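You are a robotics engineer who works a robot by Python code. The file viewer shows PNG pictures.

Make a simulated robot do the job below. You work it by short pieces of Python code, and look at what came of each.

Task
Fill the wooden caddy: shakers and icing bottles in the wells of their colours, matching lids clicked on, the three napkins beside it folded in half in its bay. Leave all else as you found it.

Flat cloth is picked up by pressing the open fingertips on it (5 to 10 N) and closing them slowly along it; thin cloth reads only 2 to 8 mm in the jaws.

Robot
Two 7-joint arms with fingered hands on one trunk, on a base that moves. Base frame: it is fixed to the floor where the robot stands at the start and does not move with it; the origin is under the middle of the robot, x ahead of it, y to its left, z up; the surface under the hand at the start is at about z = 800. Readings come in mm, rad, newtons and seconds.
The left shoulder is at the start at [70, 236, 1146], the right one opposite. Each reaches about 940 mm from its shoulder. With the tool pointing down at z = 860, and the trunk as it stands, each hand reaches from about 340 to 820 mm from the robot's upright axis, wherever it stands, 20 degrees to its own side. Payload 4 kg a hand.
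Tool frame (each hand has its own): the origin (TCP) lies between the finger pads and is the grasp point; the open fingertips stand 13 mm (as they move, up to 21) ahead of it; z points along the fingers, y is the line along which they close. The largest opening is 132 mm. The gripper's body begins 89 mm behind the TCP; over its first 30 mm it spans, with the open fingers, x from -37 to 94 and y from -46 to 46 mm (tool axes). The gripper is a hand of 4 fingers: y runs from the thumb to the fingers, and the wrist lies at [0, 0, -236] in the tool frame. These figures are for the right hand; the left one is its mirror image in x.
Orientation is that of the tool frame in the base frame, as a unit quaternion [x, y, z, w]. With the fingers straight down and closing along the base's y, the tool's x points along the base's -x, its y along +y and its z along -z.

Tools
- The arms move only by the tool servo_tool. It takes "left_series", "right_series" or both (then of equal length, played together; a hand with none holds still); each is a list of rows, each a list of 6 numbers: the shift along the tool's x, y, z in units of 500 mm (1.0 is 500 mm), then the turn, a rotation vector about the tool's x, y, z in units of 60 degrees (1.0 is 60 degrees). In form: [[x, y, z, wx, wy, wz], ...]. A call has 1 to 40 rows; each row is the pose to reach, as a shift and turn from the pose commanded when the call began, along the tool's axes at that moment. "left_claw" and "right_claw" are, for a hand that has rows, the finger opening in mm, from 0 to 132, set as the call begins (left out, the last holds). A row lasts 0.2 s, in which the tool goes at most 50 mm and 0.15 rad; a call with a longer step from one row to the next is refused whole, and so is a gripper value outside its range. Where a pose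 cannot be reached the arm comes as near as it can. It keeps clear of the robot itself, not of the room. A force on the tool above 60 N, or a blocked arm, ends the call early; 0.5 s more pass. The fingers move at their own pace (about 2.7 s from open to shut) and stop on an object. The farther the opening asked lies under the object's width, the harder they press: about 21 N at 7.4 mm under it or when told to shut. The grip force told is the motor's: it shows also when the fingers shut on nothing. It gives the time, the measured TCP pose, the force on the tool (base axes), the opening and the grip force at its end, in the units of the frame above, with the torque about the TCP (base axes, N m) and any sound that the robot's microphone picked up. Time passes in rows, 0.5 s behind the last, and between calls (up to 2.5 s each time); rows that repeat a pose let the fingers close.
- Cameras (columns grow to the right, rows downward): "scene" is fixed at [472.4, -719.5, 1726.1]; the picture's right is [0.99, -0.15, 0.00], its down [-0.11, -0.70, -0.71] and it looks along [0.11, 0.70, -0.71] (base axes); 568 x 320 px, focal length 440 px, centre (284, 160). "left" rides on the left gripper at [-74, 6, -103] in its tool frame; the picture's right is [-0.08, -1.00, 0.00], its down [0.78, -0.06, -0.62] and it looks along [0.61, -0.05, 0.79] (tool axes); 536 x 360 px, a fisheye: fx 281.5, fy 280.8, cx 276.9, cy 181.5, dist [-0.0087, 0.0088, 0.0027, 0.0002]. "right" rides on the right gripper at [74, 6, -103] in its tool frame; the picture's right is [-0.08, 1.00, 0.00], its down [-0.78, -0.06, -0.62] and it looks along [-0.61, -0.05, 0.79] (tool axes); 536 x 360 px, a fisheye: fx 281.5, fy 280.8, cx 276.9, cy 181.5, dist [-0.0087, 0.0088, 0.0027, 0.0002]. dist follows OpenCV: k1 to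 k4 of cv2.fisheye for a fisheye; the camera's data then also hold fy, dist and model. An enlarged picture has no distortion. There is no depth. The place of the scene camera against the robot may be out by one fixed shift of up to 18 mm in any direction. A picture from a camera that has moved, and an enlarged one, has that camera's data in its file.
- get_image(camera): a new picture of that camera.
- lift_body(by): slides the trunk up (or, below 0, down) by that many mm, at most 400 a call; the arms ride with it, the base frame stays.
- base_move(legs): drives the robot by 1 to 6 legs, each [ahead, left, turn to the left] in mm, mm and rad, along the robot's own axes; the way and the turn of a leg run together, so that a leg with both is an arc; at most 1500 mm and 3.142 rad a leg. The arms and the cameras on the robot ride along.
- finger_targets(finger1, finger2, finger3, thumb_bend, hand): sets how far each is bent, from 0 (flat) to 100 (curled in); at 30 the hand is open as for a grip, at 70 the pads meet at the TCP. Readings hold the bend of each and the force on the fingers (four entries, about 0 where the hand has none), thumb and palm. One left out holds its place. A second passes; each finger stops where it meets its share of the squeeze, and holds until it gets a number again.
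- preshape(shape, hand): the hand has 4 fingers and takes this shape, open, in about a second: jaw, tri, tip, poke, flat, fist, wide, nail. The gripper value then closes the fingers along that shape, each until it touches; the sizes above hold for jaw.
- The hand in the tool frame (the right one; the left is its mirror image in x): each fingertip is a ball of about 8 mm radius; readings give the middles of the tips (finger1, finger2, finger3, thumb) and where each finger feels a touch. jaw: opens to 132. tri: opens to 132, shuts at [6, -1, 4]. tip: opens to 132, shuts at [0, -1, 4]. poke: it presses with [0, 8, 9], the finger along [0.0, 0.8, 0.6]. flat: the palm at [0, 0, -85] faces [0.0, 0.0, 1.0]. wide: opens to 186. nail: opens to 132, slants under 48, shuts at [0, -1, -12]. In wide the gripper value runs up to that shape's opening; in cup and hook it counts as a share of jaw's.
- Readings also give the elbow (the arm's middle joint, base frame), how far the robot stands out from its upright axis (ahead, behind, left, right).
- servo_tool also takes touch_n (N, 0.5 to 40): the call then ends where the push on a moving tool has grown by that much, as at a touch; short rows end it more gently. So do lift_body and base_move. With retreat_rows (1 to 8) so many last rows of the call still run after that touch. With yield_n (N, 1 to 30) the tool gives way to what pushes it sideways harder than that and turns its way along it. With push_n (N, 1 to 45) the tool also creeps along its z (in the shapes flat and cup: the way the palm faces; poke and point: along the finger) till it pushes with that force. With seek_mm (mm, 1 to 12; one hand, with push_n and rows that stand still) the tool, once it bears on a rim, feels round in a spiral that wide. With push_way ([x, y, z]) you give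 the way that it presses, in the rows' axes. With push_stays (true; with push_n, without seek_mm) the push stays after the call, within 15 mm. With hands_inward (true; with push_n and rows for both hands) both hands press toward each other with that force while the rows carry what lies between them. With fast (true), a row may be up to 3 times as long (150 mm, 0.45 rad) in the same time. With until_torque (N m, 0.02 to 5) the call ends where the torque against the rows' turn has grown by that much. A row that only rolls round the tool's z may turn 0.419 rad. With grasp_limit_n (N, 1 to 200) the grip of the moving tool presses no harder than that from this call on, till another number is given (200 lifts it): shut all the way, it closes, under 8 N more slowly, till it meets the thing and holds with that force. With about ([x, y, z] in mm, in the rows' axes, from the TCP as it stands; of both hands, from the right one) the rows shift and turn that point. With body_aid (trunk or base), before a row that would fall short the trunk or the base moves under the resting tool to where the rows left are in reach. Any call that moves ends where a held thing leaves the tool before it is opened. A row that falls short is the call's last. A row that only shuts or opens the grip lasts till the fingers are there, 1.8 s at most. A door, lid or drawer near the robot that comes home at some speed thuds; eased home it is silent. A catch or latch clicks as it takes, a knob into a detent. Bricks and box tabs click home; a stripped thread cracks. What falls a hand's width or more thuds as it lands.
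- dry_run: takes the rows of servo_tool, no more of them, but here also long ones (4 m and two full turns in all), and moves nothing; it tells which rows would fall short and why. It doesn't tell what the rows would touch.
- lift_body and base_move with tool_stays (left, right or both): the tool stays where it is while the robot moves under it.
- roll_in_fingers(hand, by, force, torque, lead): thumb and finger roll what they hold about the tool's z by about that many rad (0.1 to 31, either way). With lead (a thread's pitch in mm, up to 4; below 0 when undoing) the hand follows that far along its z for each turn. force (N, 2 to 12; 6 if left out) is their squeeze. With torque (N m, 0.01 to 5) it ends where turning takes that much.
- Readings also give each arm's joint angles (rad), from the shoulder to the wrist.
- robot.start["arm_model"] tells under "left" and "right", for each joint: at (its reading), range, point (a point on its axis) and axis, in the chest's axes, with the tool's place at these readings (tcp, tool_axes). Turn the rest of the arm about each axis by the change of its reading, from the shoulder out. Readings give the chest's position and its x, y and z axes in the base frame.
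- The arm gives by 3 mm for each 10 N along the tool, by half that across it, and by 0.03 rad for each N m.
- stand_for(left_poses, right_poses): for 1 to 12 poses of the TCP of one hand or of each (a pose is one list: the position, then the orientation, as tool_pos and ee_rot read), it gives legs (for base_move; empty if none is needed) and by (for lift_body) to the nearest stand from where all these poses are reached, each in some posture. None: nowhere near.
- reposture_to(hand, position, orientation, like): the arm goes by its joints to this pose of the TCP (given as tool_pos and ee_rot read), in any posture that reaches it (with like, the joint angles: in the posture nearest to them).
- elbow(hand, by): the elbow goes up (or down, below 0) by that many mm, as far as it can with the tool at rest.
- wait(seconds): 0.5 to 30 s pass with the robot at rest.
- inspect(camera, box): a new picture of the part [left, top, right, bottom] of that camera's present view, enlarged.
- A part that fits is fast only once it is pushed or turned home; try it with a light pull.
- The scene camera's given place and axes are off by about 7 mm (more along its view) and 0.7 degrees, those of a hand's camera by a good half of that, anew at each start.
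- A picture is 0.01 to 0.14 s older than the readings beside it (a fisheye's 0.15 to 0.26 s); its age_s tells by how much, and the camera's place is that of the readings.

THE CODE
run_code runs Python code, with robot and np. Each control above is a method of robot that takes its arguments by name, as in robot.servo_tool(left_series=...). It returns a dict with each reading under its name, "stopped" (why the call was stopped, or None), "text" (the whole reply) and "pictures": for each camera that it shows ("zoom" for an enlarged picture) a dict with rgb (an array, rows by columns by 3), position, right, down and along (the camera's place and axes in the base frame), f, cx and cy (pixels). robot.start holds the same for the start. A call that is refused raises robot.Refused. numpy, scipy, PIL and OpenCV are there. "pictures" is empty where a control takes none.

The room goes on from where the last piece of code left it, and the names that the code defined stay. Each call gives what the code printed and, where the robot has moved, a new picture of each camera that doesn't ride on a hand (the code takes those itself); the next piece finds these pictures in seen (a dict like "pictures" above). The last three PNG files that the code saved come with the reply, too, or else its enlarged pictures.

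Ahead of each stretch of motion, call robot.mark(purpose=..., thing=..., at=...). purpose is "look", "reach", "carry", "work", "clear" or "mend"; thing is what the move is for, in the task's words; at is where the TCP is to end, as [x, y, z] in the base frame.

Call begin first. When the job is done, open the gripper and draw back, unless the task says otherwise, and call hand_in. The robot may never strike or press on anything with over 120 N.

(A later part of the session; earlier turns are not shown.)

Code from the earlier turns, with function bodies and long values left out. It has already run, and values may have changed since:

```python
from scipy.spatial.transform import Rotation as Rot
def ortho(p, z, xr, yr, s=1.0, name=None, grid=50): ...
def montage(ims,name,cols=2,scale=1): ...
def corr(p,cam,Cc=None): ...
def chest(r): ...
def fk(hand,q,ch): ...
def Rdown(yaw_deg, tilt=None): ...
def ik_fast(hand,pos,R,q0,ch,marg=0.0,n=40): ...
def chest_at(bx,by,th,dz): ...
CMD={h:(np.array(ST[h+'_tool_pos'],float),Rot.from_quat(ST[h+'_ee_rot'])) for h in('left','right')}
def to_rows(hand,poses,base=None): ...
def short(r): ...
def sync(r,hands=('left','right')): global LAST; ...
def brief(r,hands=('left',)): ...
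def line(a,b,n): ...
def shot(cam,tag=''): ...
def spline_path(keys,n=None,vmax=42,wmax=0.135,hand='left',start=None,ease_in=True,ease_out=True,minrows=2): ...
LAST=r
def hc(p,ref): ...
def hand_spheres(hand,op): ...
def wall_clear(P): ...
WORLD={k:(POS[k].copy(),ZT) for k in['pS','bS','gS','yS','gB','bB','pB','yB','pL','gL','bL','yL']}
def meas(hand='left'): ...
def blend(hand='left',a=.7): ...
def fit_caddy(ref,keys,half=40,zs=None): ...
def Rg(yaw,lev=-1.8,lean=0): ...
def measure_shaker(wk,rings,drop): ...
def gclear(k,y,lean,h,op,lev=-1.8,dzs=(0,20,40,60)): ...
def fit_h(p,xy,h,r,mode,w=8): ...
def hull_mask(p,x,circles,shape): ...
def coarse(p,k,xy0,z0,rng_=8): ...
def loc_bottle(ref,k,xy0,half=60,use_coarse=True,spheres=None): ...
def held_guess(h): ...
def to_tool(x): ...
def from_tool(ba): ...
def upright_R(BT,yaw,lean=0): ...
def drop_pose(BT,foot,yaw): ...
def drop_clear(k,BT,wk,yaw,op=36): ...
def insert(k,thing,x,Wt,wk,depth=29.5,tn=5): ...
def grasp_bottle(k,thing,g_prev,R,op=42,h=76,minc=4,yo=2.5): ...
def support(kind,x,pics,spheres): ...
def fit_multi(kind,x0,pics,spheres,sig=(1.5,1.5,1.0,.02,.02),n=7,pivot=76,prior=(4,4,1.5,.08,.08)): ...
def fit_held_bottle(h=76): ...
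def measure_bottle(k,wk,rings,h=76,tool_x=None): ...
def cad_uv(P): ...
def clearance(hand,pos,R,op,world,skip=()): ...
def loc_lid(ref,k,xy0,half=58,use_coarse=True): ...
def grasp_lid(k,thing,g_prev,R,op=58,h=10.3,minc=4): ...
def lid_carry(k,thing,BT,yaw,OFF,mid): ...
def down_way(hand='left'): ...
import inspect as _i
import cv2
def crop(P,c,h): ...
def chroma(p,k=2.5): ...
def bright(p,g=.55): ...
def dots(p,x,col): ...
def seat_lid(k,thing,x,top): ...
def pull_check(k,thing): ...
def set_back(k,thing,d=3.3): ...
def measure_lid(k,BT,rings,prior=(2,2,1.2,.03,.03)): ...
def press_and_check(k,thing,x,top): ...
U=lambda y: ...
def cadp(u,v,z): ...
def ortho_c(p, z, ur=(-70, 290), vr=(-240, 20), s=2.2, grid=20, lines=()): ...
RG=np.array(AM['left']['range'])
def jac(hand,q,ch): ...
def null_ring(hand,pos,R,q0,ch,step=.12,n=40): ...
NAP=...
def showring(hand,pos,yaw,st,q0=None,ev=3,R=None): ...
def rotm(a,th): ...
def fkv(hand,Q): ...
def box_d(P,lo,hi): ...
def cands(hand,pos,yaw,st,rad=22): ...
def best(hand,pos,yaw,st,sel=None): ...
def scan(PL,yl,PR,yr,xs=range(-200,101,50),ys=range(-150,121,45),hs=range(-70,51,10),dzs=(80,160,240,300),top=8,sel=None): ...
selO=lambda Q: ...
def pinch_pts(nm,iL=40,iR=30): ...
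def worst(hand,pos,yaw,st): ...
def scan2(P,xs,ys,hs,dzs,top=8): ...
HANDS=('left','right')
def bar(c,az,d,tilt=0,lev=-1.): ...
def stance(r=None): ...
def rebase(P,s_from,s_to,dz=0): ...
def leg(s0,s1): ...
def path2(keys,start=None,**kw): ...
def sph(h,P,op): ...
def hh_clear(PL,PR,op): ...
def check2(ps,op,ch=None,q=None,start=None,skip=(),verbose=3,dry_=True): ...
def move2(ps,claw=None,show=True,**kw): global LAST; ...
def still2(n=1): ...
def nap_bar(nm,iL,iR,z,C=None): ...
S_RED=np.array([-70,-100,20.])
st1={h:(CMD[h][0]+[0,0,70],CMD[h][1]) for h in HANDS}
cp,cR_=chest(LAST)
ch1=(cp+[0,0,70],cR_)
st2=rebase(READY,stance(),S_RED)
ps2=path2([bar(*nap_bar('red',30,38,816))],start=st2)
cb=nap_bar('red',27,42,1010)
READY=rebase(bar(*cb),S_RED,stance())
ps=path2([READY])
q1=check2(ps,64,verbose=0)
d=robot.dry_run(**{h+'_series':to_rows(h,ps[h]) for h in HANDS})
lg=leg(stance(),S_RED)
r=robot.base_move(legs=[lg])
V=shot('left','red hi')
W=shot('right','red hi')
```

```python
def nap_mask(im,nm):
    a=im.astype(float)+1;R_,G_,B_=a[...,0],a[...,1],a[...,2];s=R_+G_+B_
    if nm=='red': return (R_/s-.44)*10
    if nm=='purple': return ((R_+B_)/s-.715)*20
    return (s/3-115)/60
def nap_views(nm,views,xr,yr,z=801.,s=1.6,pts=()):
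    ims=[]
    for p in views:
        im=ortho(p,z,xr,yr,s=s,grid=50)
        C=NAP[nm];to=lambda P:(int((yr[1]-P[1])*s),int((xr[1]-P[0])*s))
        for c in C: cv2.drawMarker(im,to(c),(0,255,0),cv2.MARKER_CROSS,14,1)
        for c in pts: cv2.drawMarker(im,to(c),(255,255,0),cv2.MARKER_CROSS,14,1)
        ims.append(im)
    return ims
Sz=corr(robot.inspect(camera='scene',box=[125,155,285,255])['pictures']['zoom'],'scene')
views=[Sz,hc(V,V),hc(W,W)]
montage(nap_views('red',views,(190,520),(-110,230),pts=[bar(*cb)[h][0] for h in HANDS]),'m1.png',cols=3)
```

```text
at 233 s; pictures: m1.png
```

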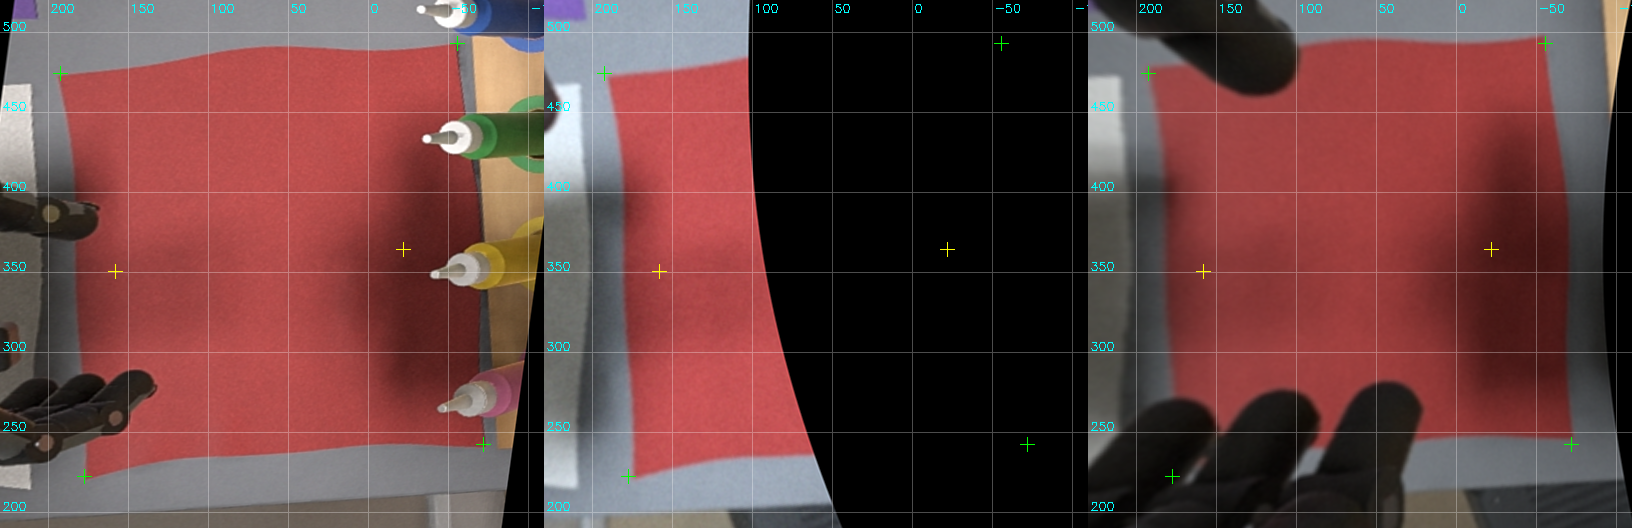

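```python
cb=nap_bar('red',27,42,823);P=bar(*cb)
P['left']=(P['left'][0]+[1,-1.5,0],P['left'][1]);P['right']=(P['right'][0]+[3,0,0],P['right'][1])
mid={h:(P[h][0]+[0,0,110],P[h][1]) for h in HANDS}
ps=path2([mid,P],vmax=40);check2(ps,64,verbose=0)
robot.mark(purpose='reach',thing='red napkin',at=[float(v) for v in P['left'][0]-[0,0,9]])
r=move2(ps);[blend(h,1.) for h in HANDS];print(r['left_elbow'],r['left_fingertips'],r['right_fingertips'])
V=shot('left','red lo');W=shot('right','red lo');S=shot('scene','red lo')
montage(nap_views('red',[hc(V,V),hc(W,W)],(190,520),(-110,230),pts=[meas(h)[0] for h in HANDS],s=2.2)+[cv2.resize(p['rgb'],None,fx=1.39,fy=1.39) for p in(V,W)],'m1.png',cols=2)
```

```text
left ik err 0.3 elbow-wall 119 joint margin [1.09 0.73 0.45 0.61 0.23 1.84 0.26] clear (np.float64(183.25526005029948), 'caddy')
right ik err 0.3 elbow-wall 404 joint margin [0.91 0.62 0.24 0.47 0.47 1.76 2.63] clear (np.float64(15.572982955001955), 'yB')
rows 6 hand-hand 20.6
dry: every row is in reach
t=234.9 stop=None
 left pos=[350.2 155.9 823.1] yaw=-85.4 zax=[0.018, 0.002, -1.0] F=[0.1 0.2 0.1] M=[-0.04  0.02 -0.01] op=63.7 grip=0.0 q=[ 1.57  0.34 -2.12  1.7  -1.02 -0.08  2.63]
 right pos=[366.3 -22.5 823.2] yaw=94.8 zax=[-0.013, -0.005, -1.0] F=[-0.1 -0.3  0.5] M=[ 0.   -0.02  0.04] op=63.7 grip=0.0 q=[ 1.64  0.27 -2.22  1.83 -0.94 -0.08  0.21]
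  left joints allow a turn about the tool's z of: [5.76, -0.524]
  right joints allow a turn about the tool's z of: [2.967, -3.316]
  stops so far: 1, the hardest at 60 N
[193.9, 344.0, 1286.9] [[-22.7, 39.9, 5.9], [0.1, 40.2, 4.5], [22.4, 40.6, 5.4], [-0.6, -41.8, 3.5]] [[23.3, 39.8, 5.5], [-0.3, 39.8, 5.1], [-22.9, 40.5, 5.5], [-0.5, -42.1, 3.8]]
at 235 s; pictures: scene, m1.png
```

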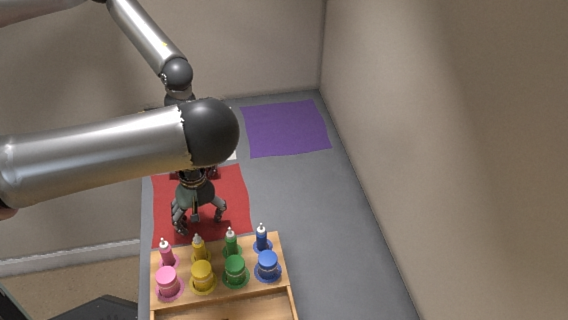

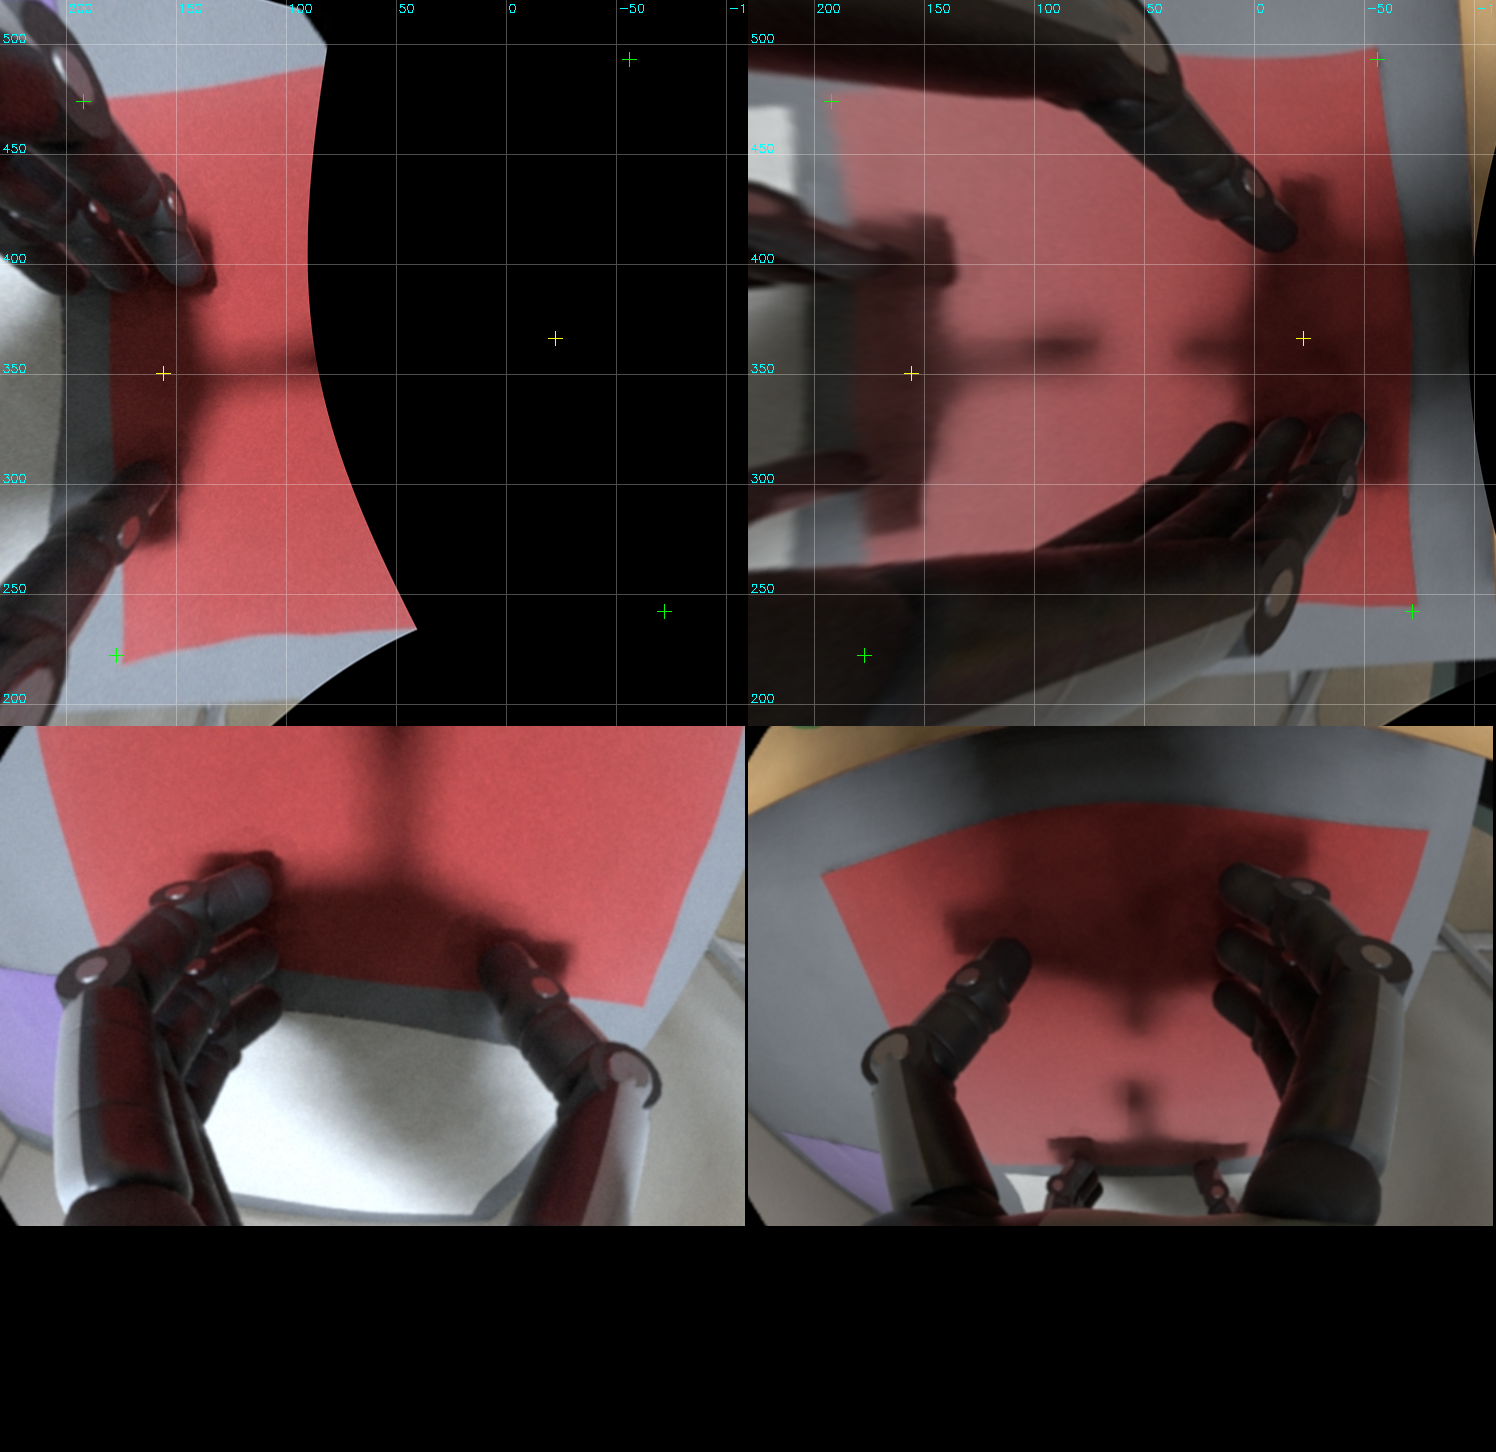

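```python
P={'left':(np.array([352.5,153.5,819.]),bar(*cb)['left'][1]),'right':(np.array([369.,-25.,819.]),bar(*cb)['right'][1])}
robot.mark(purpose='reach',thing='red napkin',at=[352.5,153.5,813.])
r=move2({h:[P[h]]*6 for h in HANDS},push_n=7)
for h in HANDS: print(h,r[h+'_finger forces'],r[h+'_fingertips'])
V=shot('left');W=shot('right');montage([V['rgb'],W['rgb']],'m1.png',scale=1.5)
```

```text
t=236.4 stop=None
 left pos=[353.9 152.8 813.5] yaw=-85.4 zax=[0.014, 0.001, -1.0] F=[ 1.1 -0.1  6.9] M=[-0.09  0.24  0.  ] op=63.7 grip=0.0 q=[ 1.55  0.32 -2.12  1.66 -1.01 -0.08  2.61]
 right pos=[369.7 -25.8 813.4] yaw=94.1 zax=[-0.013, -0.002, -1.0] F=[-0.4 -1.8  7.1] M=[-0.04 -0.36 -0.03] op=63.4 grip=0.1 q=[ 1.62  0.28 -2.23  1.8  -0.93 -0.09  0.2 ]
  left_mean force: [0.47, 0.25, 4.82]
  right_mean force: [-0.16, -1.31, 4.53]
  right_touch: [None, None, None, [0.9, -46.3, 12.9]]
  left joints allow a turn about the tool's z of: [5.76, -0.524]
  right joints allow a turn about the tool's z of: [2.967, -3.316]
  stops so far: 1, the hardest at 60 N
left [0.0, 0.0, 0.0, 0.1, 0.0, 0.0] [[-22.7, 39.9, 5.9], [0.1, 40.2, 4.5], [22.4, 40.6, 5.4], [-0.8, -40.5, 4.0]]
right [0.1, 0.0, 0.1, 0.1, 6.6, 0.1] [[23.3, 39.8, 5.5], [-0.3, 39.8, 5.1], [-22.9, 40.5, 5.5], [-0.5, -40.9, 2.7]]
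at 236 s; pictures: scene, m1.png
```

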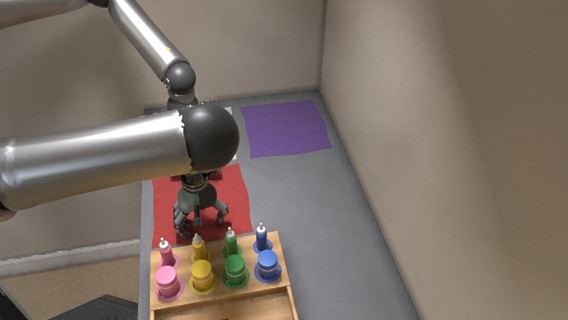

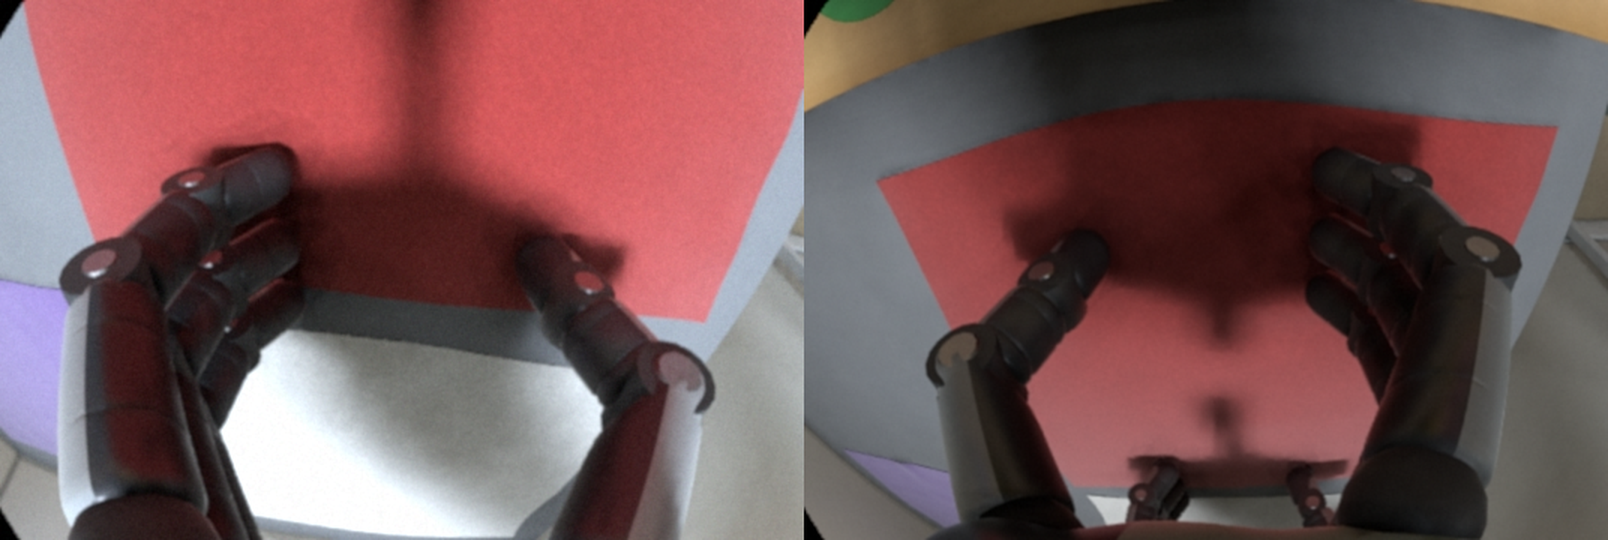

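```python
robot.mark(purpose='reach',thing='red napkin',at=[353.,153.,813.])
P={h:(CMD[h][0],CMD[h][1]*Rot.from_euler('x',1.6,degrees=True)) for h in HANDS}
r=move2({h:[P[h]]*3 for h in HANDS},push_n=7)
for h in HANDS: print(h,r[h+'_finger forces'],r[h+'_fingertips'],CMD[h][1].inv().apply(r[h+'_moment']))
```

```text
t=237.5 stop=None
 left pos=[354.4 153.  813.5] yaw=-85.7 zax=[0.001, 0.001, -1.0] F=[-0.1  0.8  6.1] M=[-0.08 -0.2   0.01] op=64.4 grip=0.1 q=[ 1.55  0.31 -2.12  1.64 -1.02 -0.07  2.61]
 right pos=[369.3 -25.7 813.8] yaw=94.2 zax=[0.003, 0.0, -1.0] F=[ 1.6 -2.4  9.2] M=[-0.07  0.27  0.12] op=63.4 grip=0.1 q=[ 1.62  0.28 -2.23  1.82 -0.93 -0.11  0.21]
  left_mean force: [-0.08, 0.59, 6.34]
  right_mean force: [0.9, -2.35, 8.1]
  left joints allow a turn about the tool's z of: [5.76, -0.524]
  right joints allow a turn about the tool's z of: [2.967, -3.316]
  stops so far: 1, the hardest at 60 N
left [0.0, 0.0, 0.0, 0.0, 0.0, 0.1] [[-22.6, 39.5, 5.4], [0.1, 40.2, 4.5], [22.4, 40.6, 5.4], [-0.3, -42.0, 4.3]] [-0.19 -0.09 -0.01]
right [0.0, 0.0, 0.0, 0.0, 0.1, 0.0] [[23.3, 39.8, 5.5], [-0.3, 39.8, 5.1], [-23.1, 38.6, 5.8], [-0.4, -41.8, 4.0]] [-0.27  0.05 -0.12]
at 238 s; pictures: scene
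```

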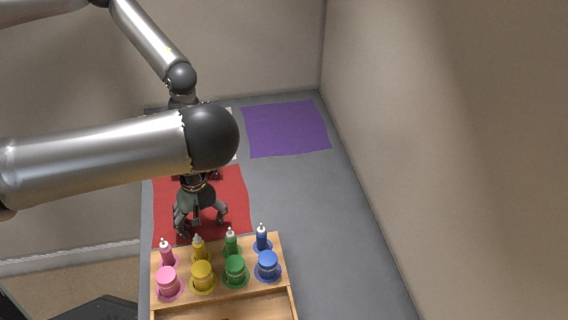

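```python
robot.mark(purpose='work',thing='red napkin',at=[354.,153.,813.])
P={h:(CMD[h][0],CMD[h][1]*Rot.from_euler('x',-.6,degrees=True)) for h in HANDS}
r=move2({h:[P[h]]*11 for h in HANDS},claw=0,push_n=9)
for h in HANDS: print(h,r[h+'_finger forces'],r[h+'_fingertips'],CMD[h][1].inv().apply(r[h+'_moment']))
V=shot('left','red pinched');W=shot('right','red pinched');S=shot('scene')
z=robot.inspect(camera='scene',box=[125,155,285,255])['pictures']['zoom']
montage([V['rgb'],W['rgb'],z['rgb']],'m1.png',cols=2,scale=1.5)
```

```text
t=240.2 stop=None
 left pos=[353.5 153.2 810.5] yaw=-85.7 zax=[0.007, 0.002, -1.0] F=[0.9 0.2 4.4] M=[-0.02  0.04  0.  ] op=27.1 grip=20.8 q=[ 1.54  0.31 -2.12  1.64 -1.01 -0.07  2.6 ]
 right pos=[368.9 -24.9 814.6] yaw=94.3 zax=[-0.006, -0.003, -1.0] F=[-0.9 -0.6 10.8] M=[-0.13 -0.21 -0.02] op=29.4 grip=0.1 q=[ 1.62  0.28 -2.23  1.81 -0.93 -0.1   0.2 ]
  left_mean force: [3.49, 0.69, 7.96]
  right_mean force: [-1.5, -0.69, 8.96]
  right_touch: [None, None, None, [1.5, -28.2, 15.3]]
  left joints allow a turn about the tool's z of: [5.76, -0.524]
  right joints allow a turn about the tool's z of: [2.967, -3.316]
  stops so far: 1, the hardest at 60 N
left [0.0, 0.0, 0.0, 0.1, 0.1, 0.0] [[-23.5, 10.7, 1.7], [-0.6, 14.2, 2.1], [22.9, 13.2, 1.8], [-0.6, -14.8, -2.1]] [ 0.04 -0.02 -0.  ]
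right [0.0, 0.0, 0.1, 0.0, 4.7, 0.0] [[23.0, 19.9, 5.8], [-0.2, 29.0, 5.3], [-23.5, 24.8, 6.4], [0.1, -24.2, 3.3]] [0.2  0.15 0.02]
at 241 s; pictures: scene, m1.png
```

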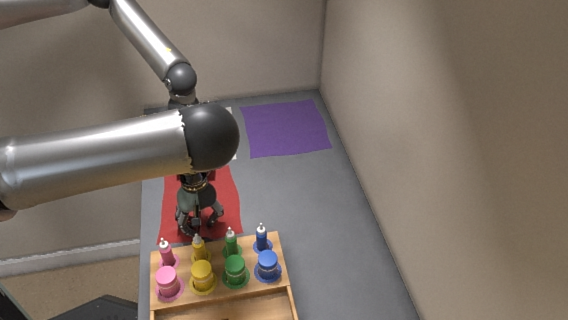

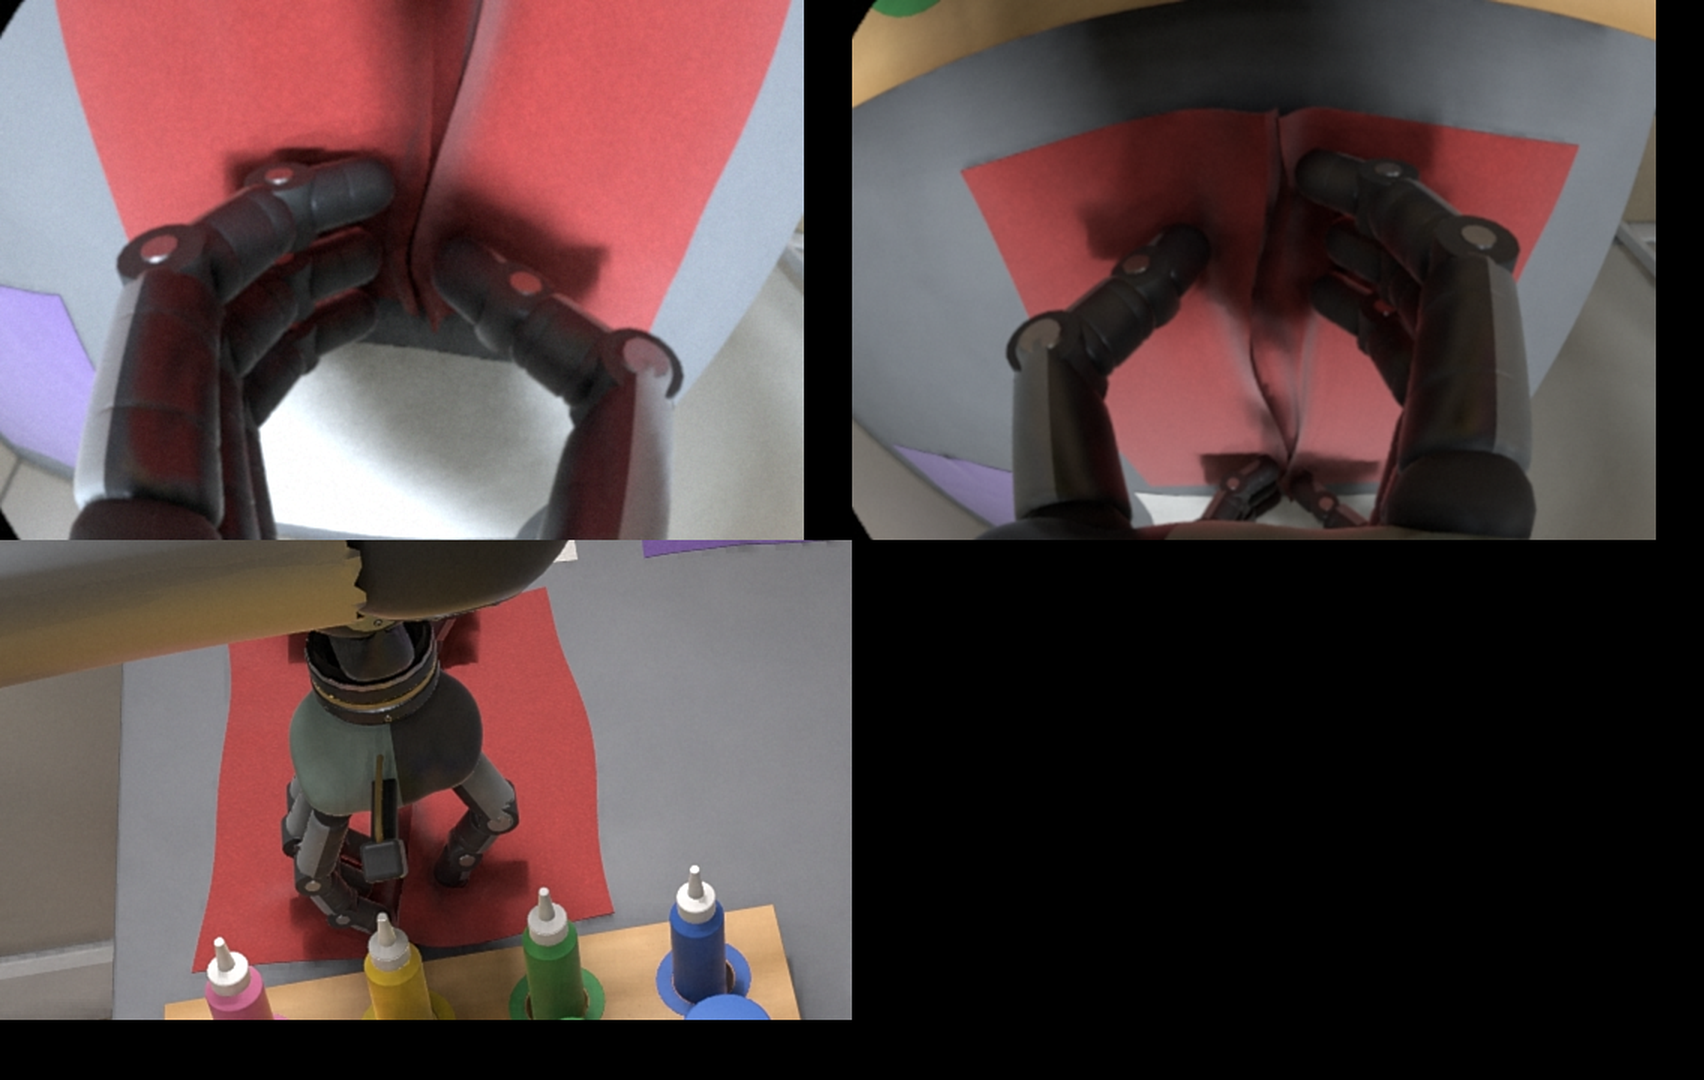

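```python
r=robot.get_image(camera='left');print([k for k in r if k!='pictures' and k!='text']);print(r['text'][:1200])
V=shot('left');W=shot('right')
a=robot.inspect(camera='left',box=[190,60,390,260])['pictures']['zoom'];b=robot.inspect(camera='right',box=[180,50,380,250])['pictures']['zoom']
montage([bright(a,.5)['rgb'],bright(b,.45)['rgb']],'m1.png',scale=1.6)
print(LAST['text'])
```

```text
['stopped', 'taken']
taken
clock: 240.2
left_tool_pos: [353.5, 153.2, 810.5]
left_ee_rot: [0.68, 0.733, 0.003, 0.002]
left_ft_force: [0.9, 0.2, 4.4]
left_mean force: [3.49, 0.69, 7.96]
left_moment: [-0.02, 0.04, 0.0]
left_opening: 27.1
left_grip_force: 20.8
left_shape: jaw
left_bend: [70.0, 67.0, 68.0, 62.0]
left_finger forces: [0.0, 0.0, 0.0, 0.1, 0.1, 0.0]
left_fingertips: [[-23.5, 10.7, 1.7], [-0.6, 14.2, 2.1], [22.9, 13.2, 1.8], [-0.6, -14.8, -2.1]]
left_joint angles: [1.543, 0.311, -2.121, 1.642, -1.012, -0.075, 2.604]
left_elbow: [198.9, 337.0, 1276.1]
right_tool_pos: [368.9, -24.9, 814.6]
right_ee_rot: [0.733, -0.68, -0.001, 0.003]
right_ft_force: [-0.9, -0.6, 10.8]
right_mean force: [-1.5, -0.69, 8.96]
right_moment: [-0.13, -0.21, -0.02]
right_opening: 29.4
right_grip_force: 0.1
right_shape: jaw
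right_bend: [63.0, 57.0, 60.0, 62.0]
right_finger forces: [0.0, 0.0, 0.1, 0.0, 4.7, 0.0]
right_fingertips: [[23.0, 19.9, 5.8], [-0.2, 29.0, 5.3], [-23.5, 24.8, 6.4], [0.1, -24.2, 3.3]]
right_touch: [-, -, -, [1.5, -28.2, 15.3]]
right_joint angles: [1.62, 0.276, -2.227, 1.812, -0.932, -0.096, 0.204]
right_elbow: [422.0, -243.9, 1300.1]
left joints allow a turn about the tool's z of: [5.76, -0.524]
right joints allow a turn about the tool's z of: [2.967, -3.316]
trunk travel left (down, up): [-779.0, 161.0]
robot x, y, heading: [-69.6, -102.5, 0.362]
stands out: [560.0, 290.0, 400.0, 380.0]
chest position: [-67.9, -101.7, 1301.8]
chest axes: [[0.9351, 0.3544, -0.0029], [-0.3544, 0.9351, -0.0003], [0.0026, 0.0013, 1.0]]
stops so far: 1, the hardest at 60 N
at 242 s; pictures: m1.png
```

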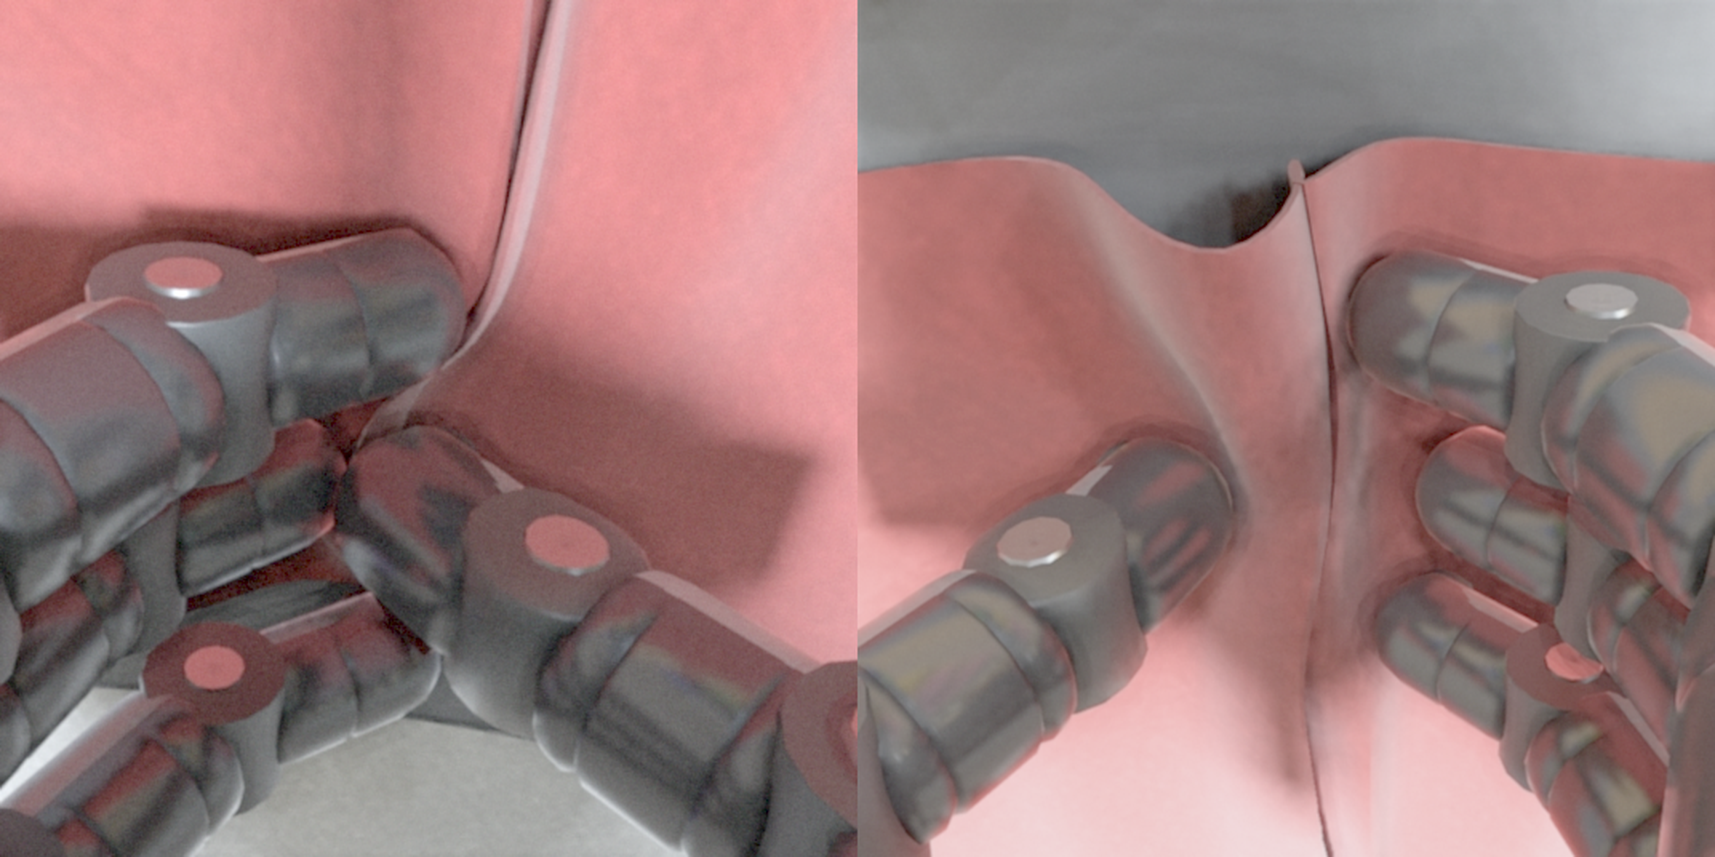

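```python
robot.mark(purpose='work',thing='red napkin',at=[354.,153.,812.])
r=move2(still2(6),claw=0,push_n=5)
for h in HANDS: print(h,r[h+'_finger forces'],r[h+'_fingertips'],r[h+'_bend'],CMD[h][1].inv().apply(r[h+'_moment']))
def hand_zooms(name='m1.png',scale=1.4,box=(170,50,390,270)):
    a=robot.inspect(camera='left',box=list(box))['pictures']['zoom'];b=robot.inspect(camera='right',box=list(box))['pictures']['zoom']
    montage([bright(a,.55)['rgb'],bright(b,.5)['rgb']],name,scale=scale)
hand_zooms()
```

```text
t=243.7 stop=None
 left pos=[354.2 153.  814.7] yaw=-85.6 zax=[0.006, 0.0, -1.0] F=[ 0.5 -0.5  6.1] M=[-0.04  0.01  0.03] op=0.0 grip=20.7 q=[ 1.55  0.31 -2.11  1.65 -1.02 -0.07  2.61]
 right pos=[369.  -24.4 812.5] yaw=94.5 zax=[-0.007, -0.002, -1.0] F=[0.6 0.9 5.2] M=[-0.02  0.04  0.06] op=5.0 grip=21.4 q=[ 1.61  0.28 -2.23  1.81 -0.93 -0.1   0.2 ]
  left_mean force: [0.78, 0.15, 6.26]
  right_mean force: [0.75, 0.94, 4.46]
  left joints allow a turn about the tool's z of: [5.76, -0.524]
  right joints allow a turn about the tool's z of: [2.967, -3.316]
  stops so far: 1, the hardest at 60 N
left [0.0, 0.0, 0.0, 0.0, 0.0, 0.1] [[-23.9, -3.3, 3.8], [-0.3, 7.5, 5.9], [23.0, -8.3, 0.6], [-0.1, -6.3, -0.3]] [75.0, 70.0, 77.0, 69.0] [ 0.01 -0.04 -0.03]
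right [0.1, 0.0, 0.0, 0.0, 0.1, 0.0] [[23.1, 5.6, 2.2], [-0.1, 23.5, 3.7], [-23.2, 13.6, 2.8], [0.7, 7.0, -2.5]] [72.0, 61.0, 67.0, 72.0] [-0.04  0.02 -0.06]
at 244 s; pictures: scene, m1.png
```

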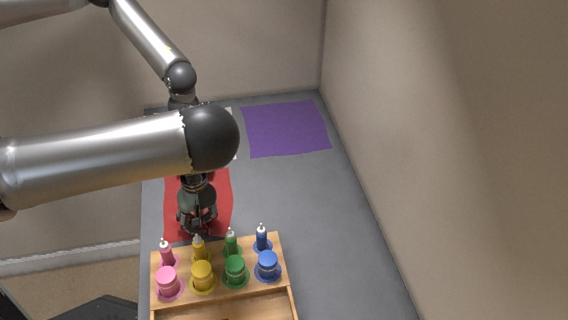

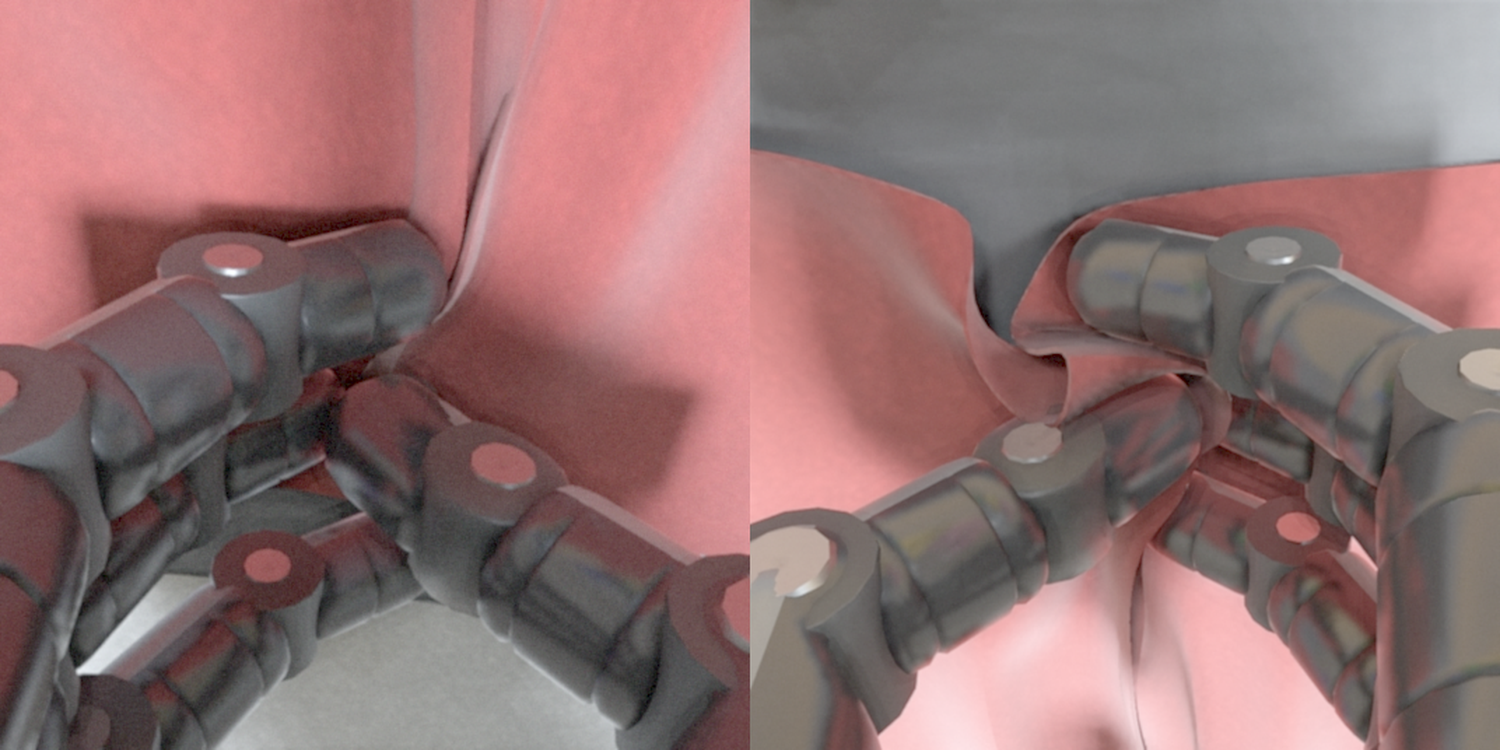

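```python
robot.mark(purpose='carry',thing='red napkin',at=[354.,153.,852.])
r=move2({h:[(CMD[h][0]+[0,0,d],CMD[h][1]) for d in(4,10,18,26,34,40)] for h in HANDS});[blend(h,1.) for h in HANDS]
for h in HANDS: print(h,r[h+'_finger forces'],r[h+'_fingertips'],r[h+'_bend'])
V=shot('left');W=shot('right');S=shot('scene');z=robot.inspect(camera='scene',box=[125,155,285,255])['pictures']['zoom']
montage([V['rgb'],W['rgb'],z['rgb']],'m1.png',cols=2,scale=1.5);hand_zooms('m2.png')
```

```text
t=245.4 stop=None
 left pos=[353.1 152.7 851.9] yaw=-85.5 zax=[0.001, 0.001, -1.0] F=[ 0.6 -1.3  0.1] M=[-0.11  0.06  0.  ] op=0.0 grip=21.2 q=[ 1.62  0.34 -2.07  1.73 -1.09 -0.03  2.65]
 right pos=[369.6 -25.6 851.1] yaw=94.3 zax=[-0.006, -0.0, -1.0] F=[0.1 1.7 0.3] M=[-0.02  0.04  0.04] op=1.7 grip=21.4 q=[ 1.66  0.33 -2.13  1.89 -1.04 -0.08  0.22]
  left joints allow a turn about the tool's z of: [5.76, -0.349]
  right joints allow a turn about the tool's z of: [2.793, -3.316]
  stops so far: 1, the hardest at 60 N
left [0.1, 0.0, 0.0, 0.1, 0.1, 0.0] [[-23.6, -9.3, 0.1], [0.0, 6.1, 7.0], [23.0, -11.1, -0.4], [-0.5, -1.4, -1.0]] [77.0, 70.0, 78.0, 73.0]
right [0.1, 0.0, 0.1, 0.0, 0.1, 0.1] [[23.2, 4.4, 0.5], [0.0, 24.5, 4.4], [-22.4, 11.2, 2.6], [-0.3, 8.5, -2.3]] [72.0, 60.0, 69.0, 70.0]
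at 245 s; pictures: scene, m1.png, m2.png
```

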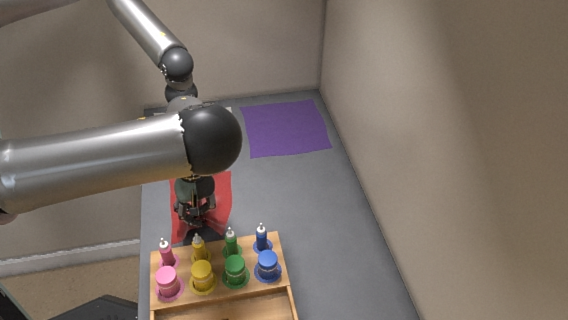

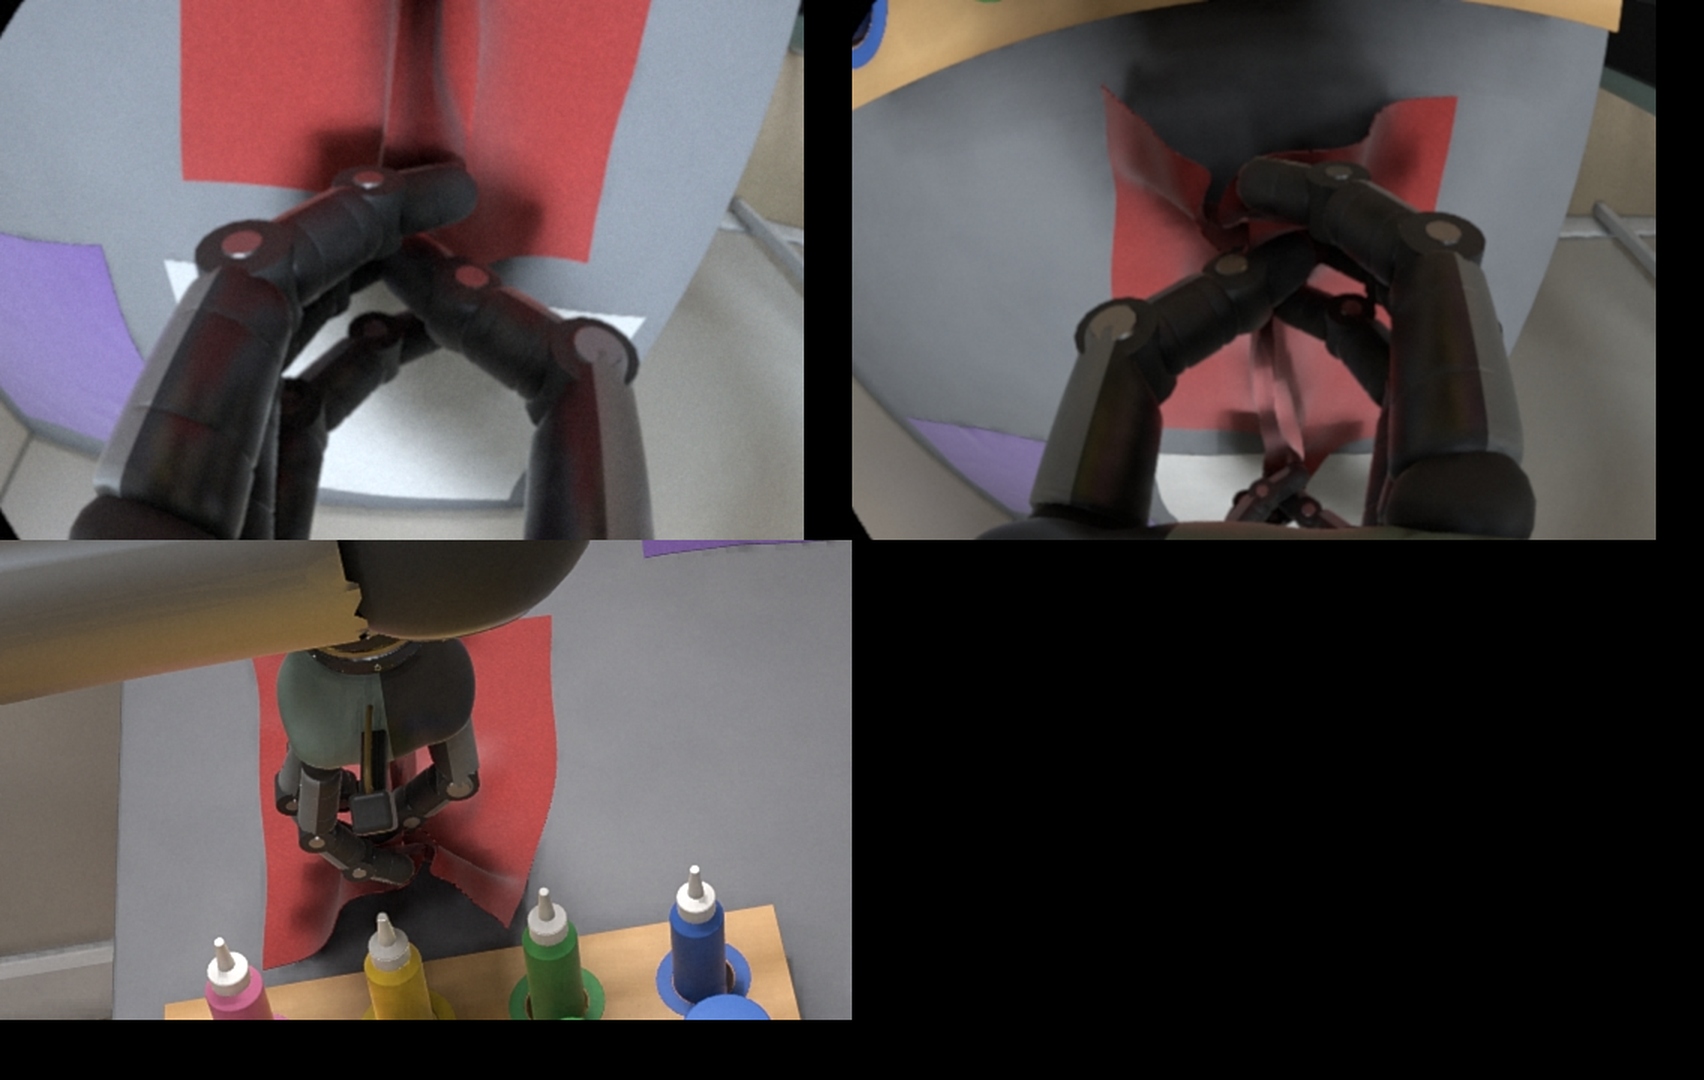

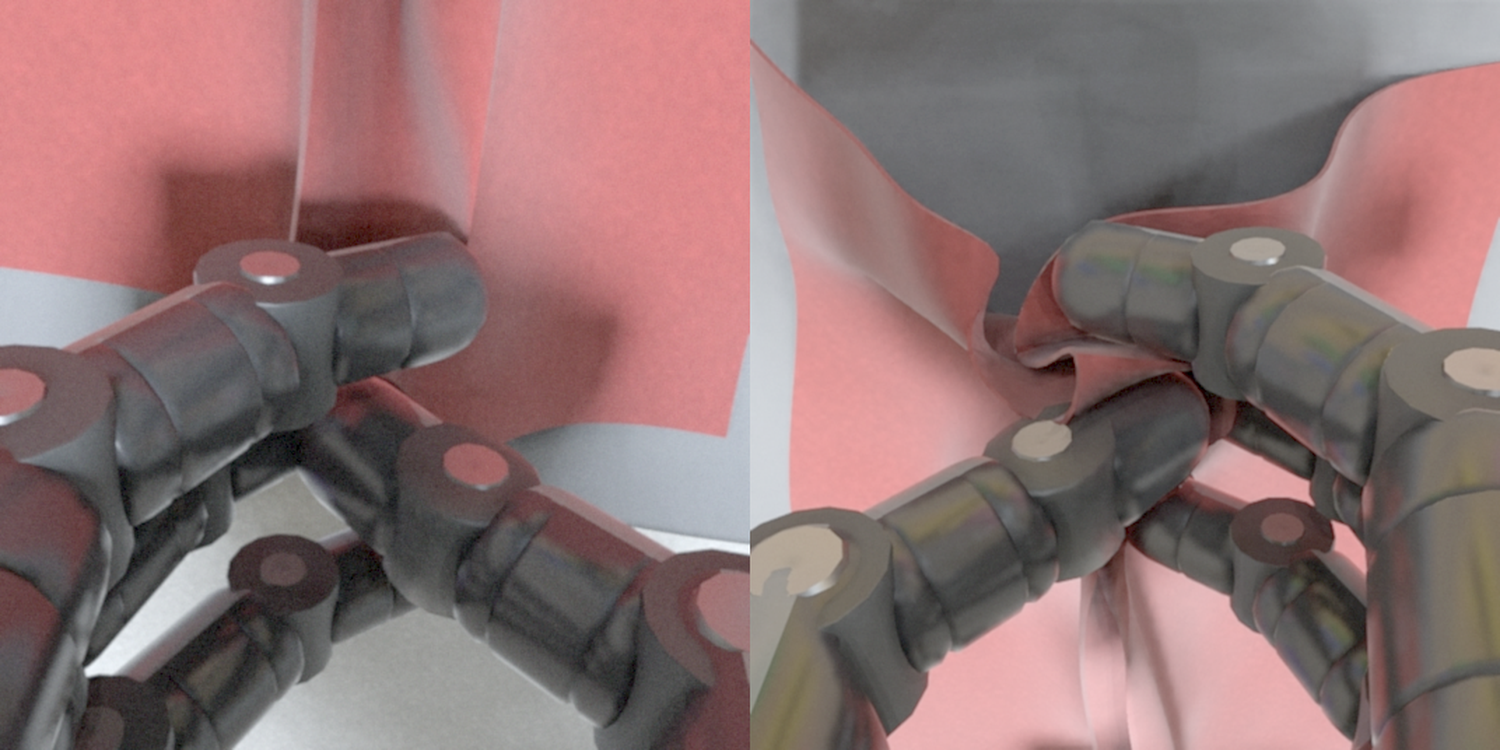

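```python
V=shot('left');W=shot('right');Sz=corr(robot.inspect(camera='scene',box=[125,155,285,255])['pictures']['zoom'],'scene')
a=hc(robot.inspect(camera='left',box=[100,0,440,200])['pictures']['zoom'],V);b=hc(robot.inspect(camera='right',box=[200,190,380,340])['pictures']['zoom'],W)
ims=nap_views('red',[bright(a,.7),bright(b,.7),Sz],(230,490),(-90,210),pts=[meas(h)[0] for h in HANDS],s=2.)
montage(ims+[bright(a,.7)['rgb'],bright(b,.7)['rgb']],'m1.png',cols=3)
```

```text
at 245 s; pictures: m1.png
```

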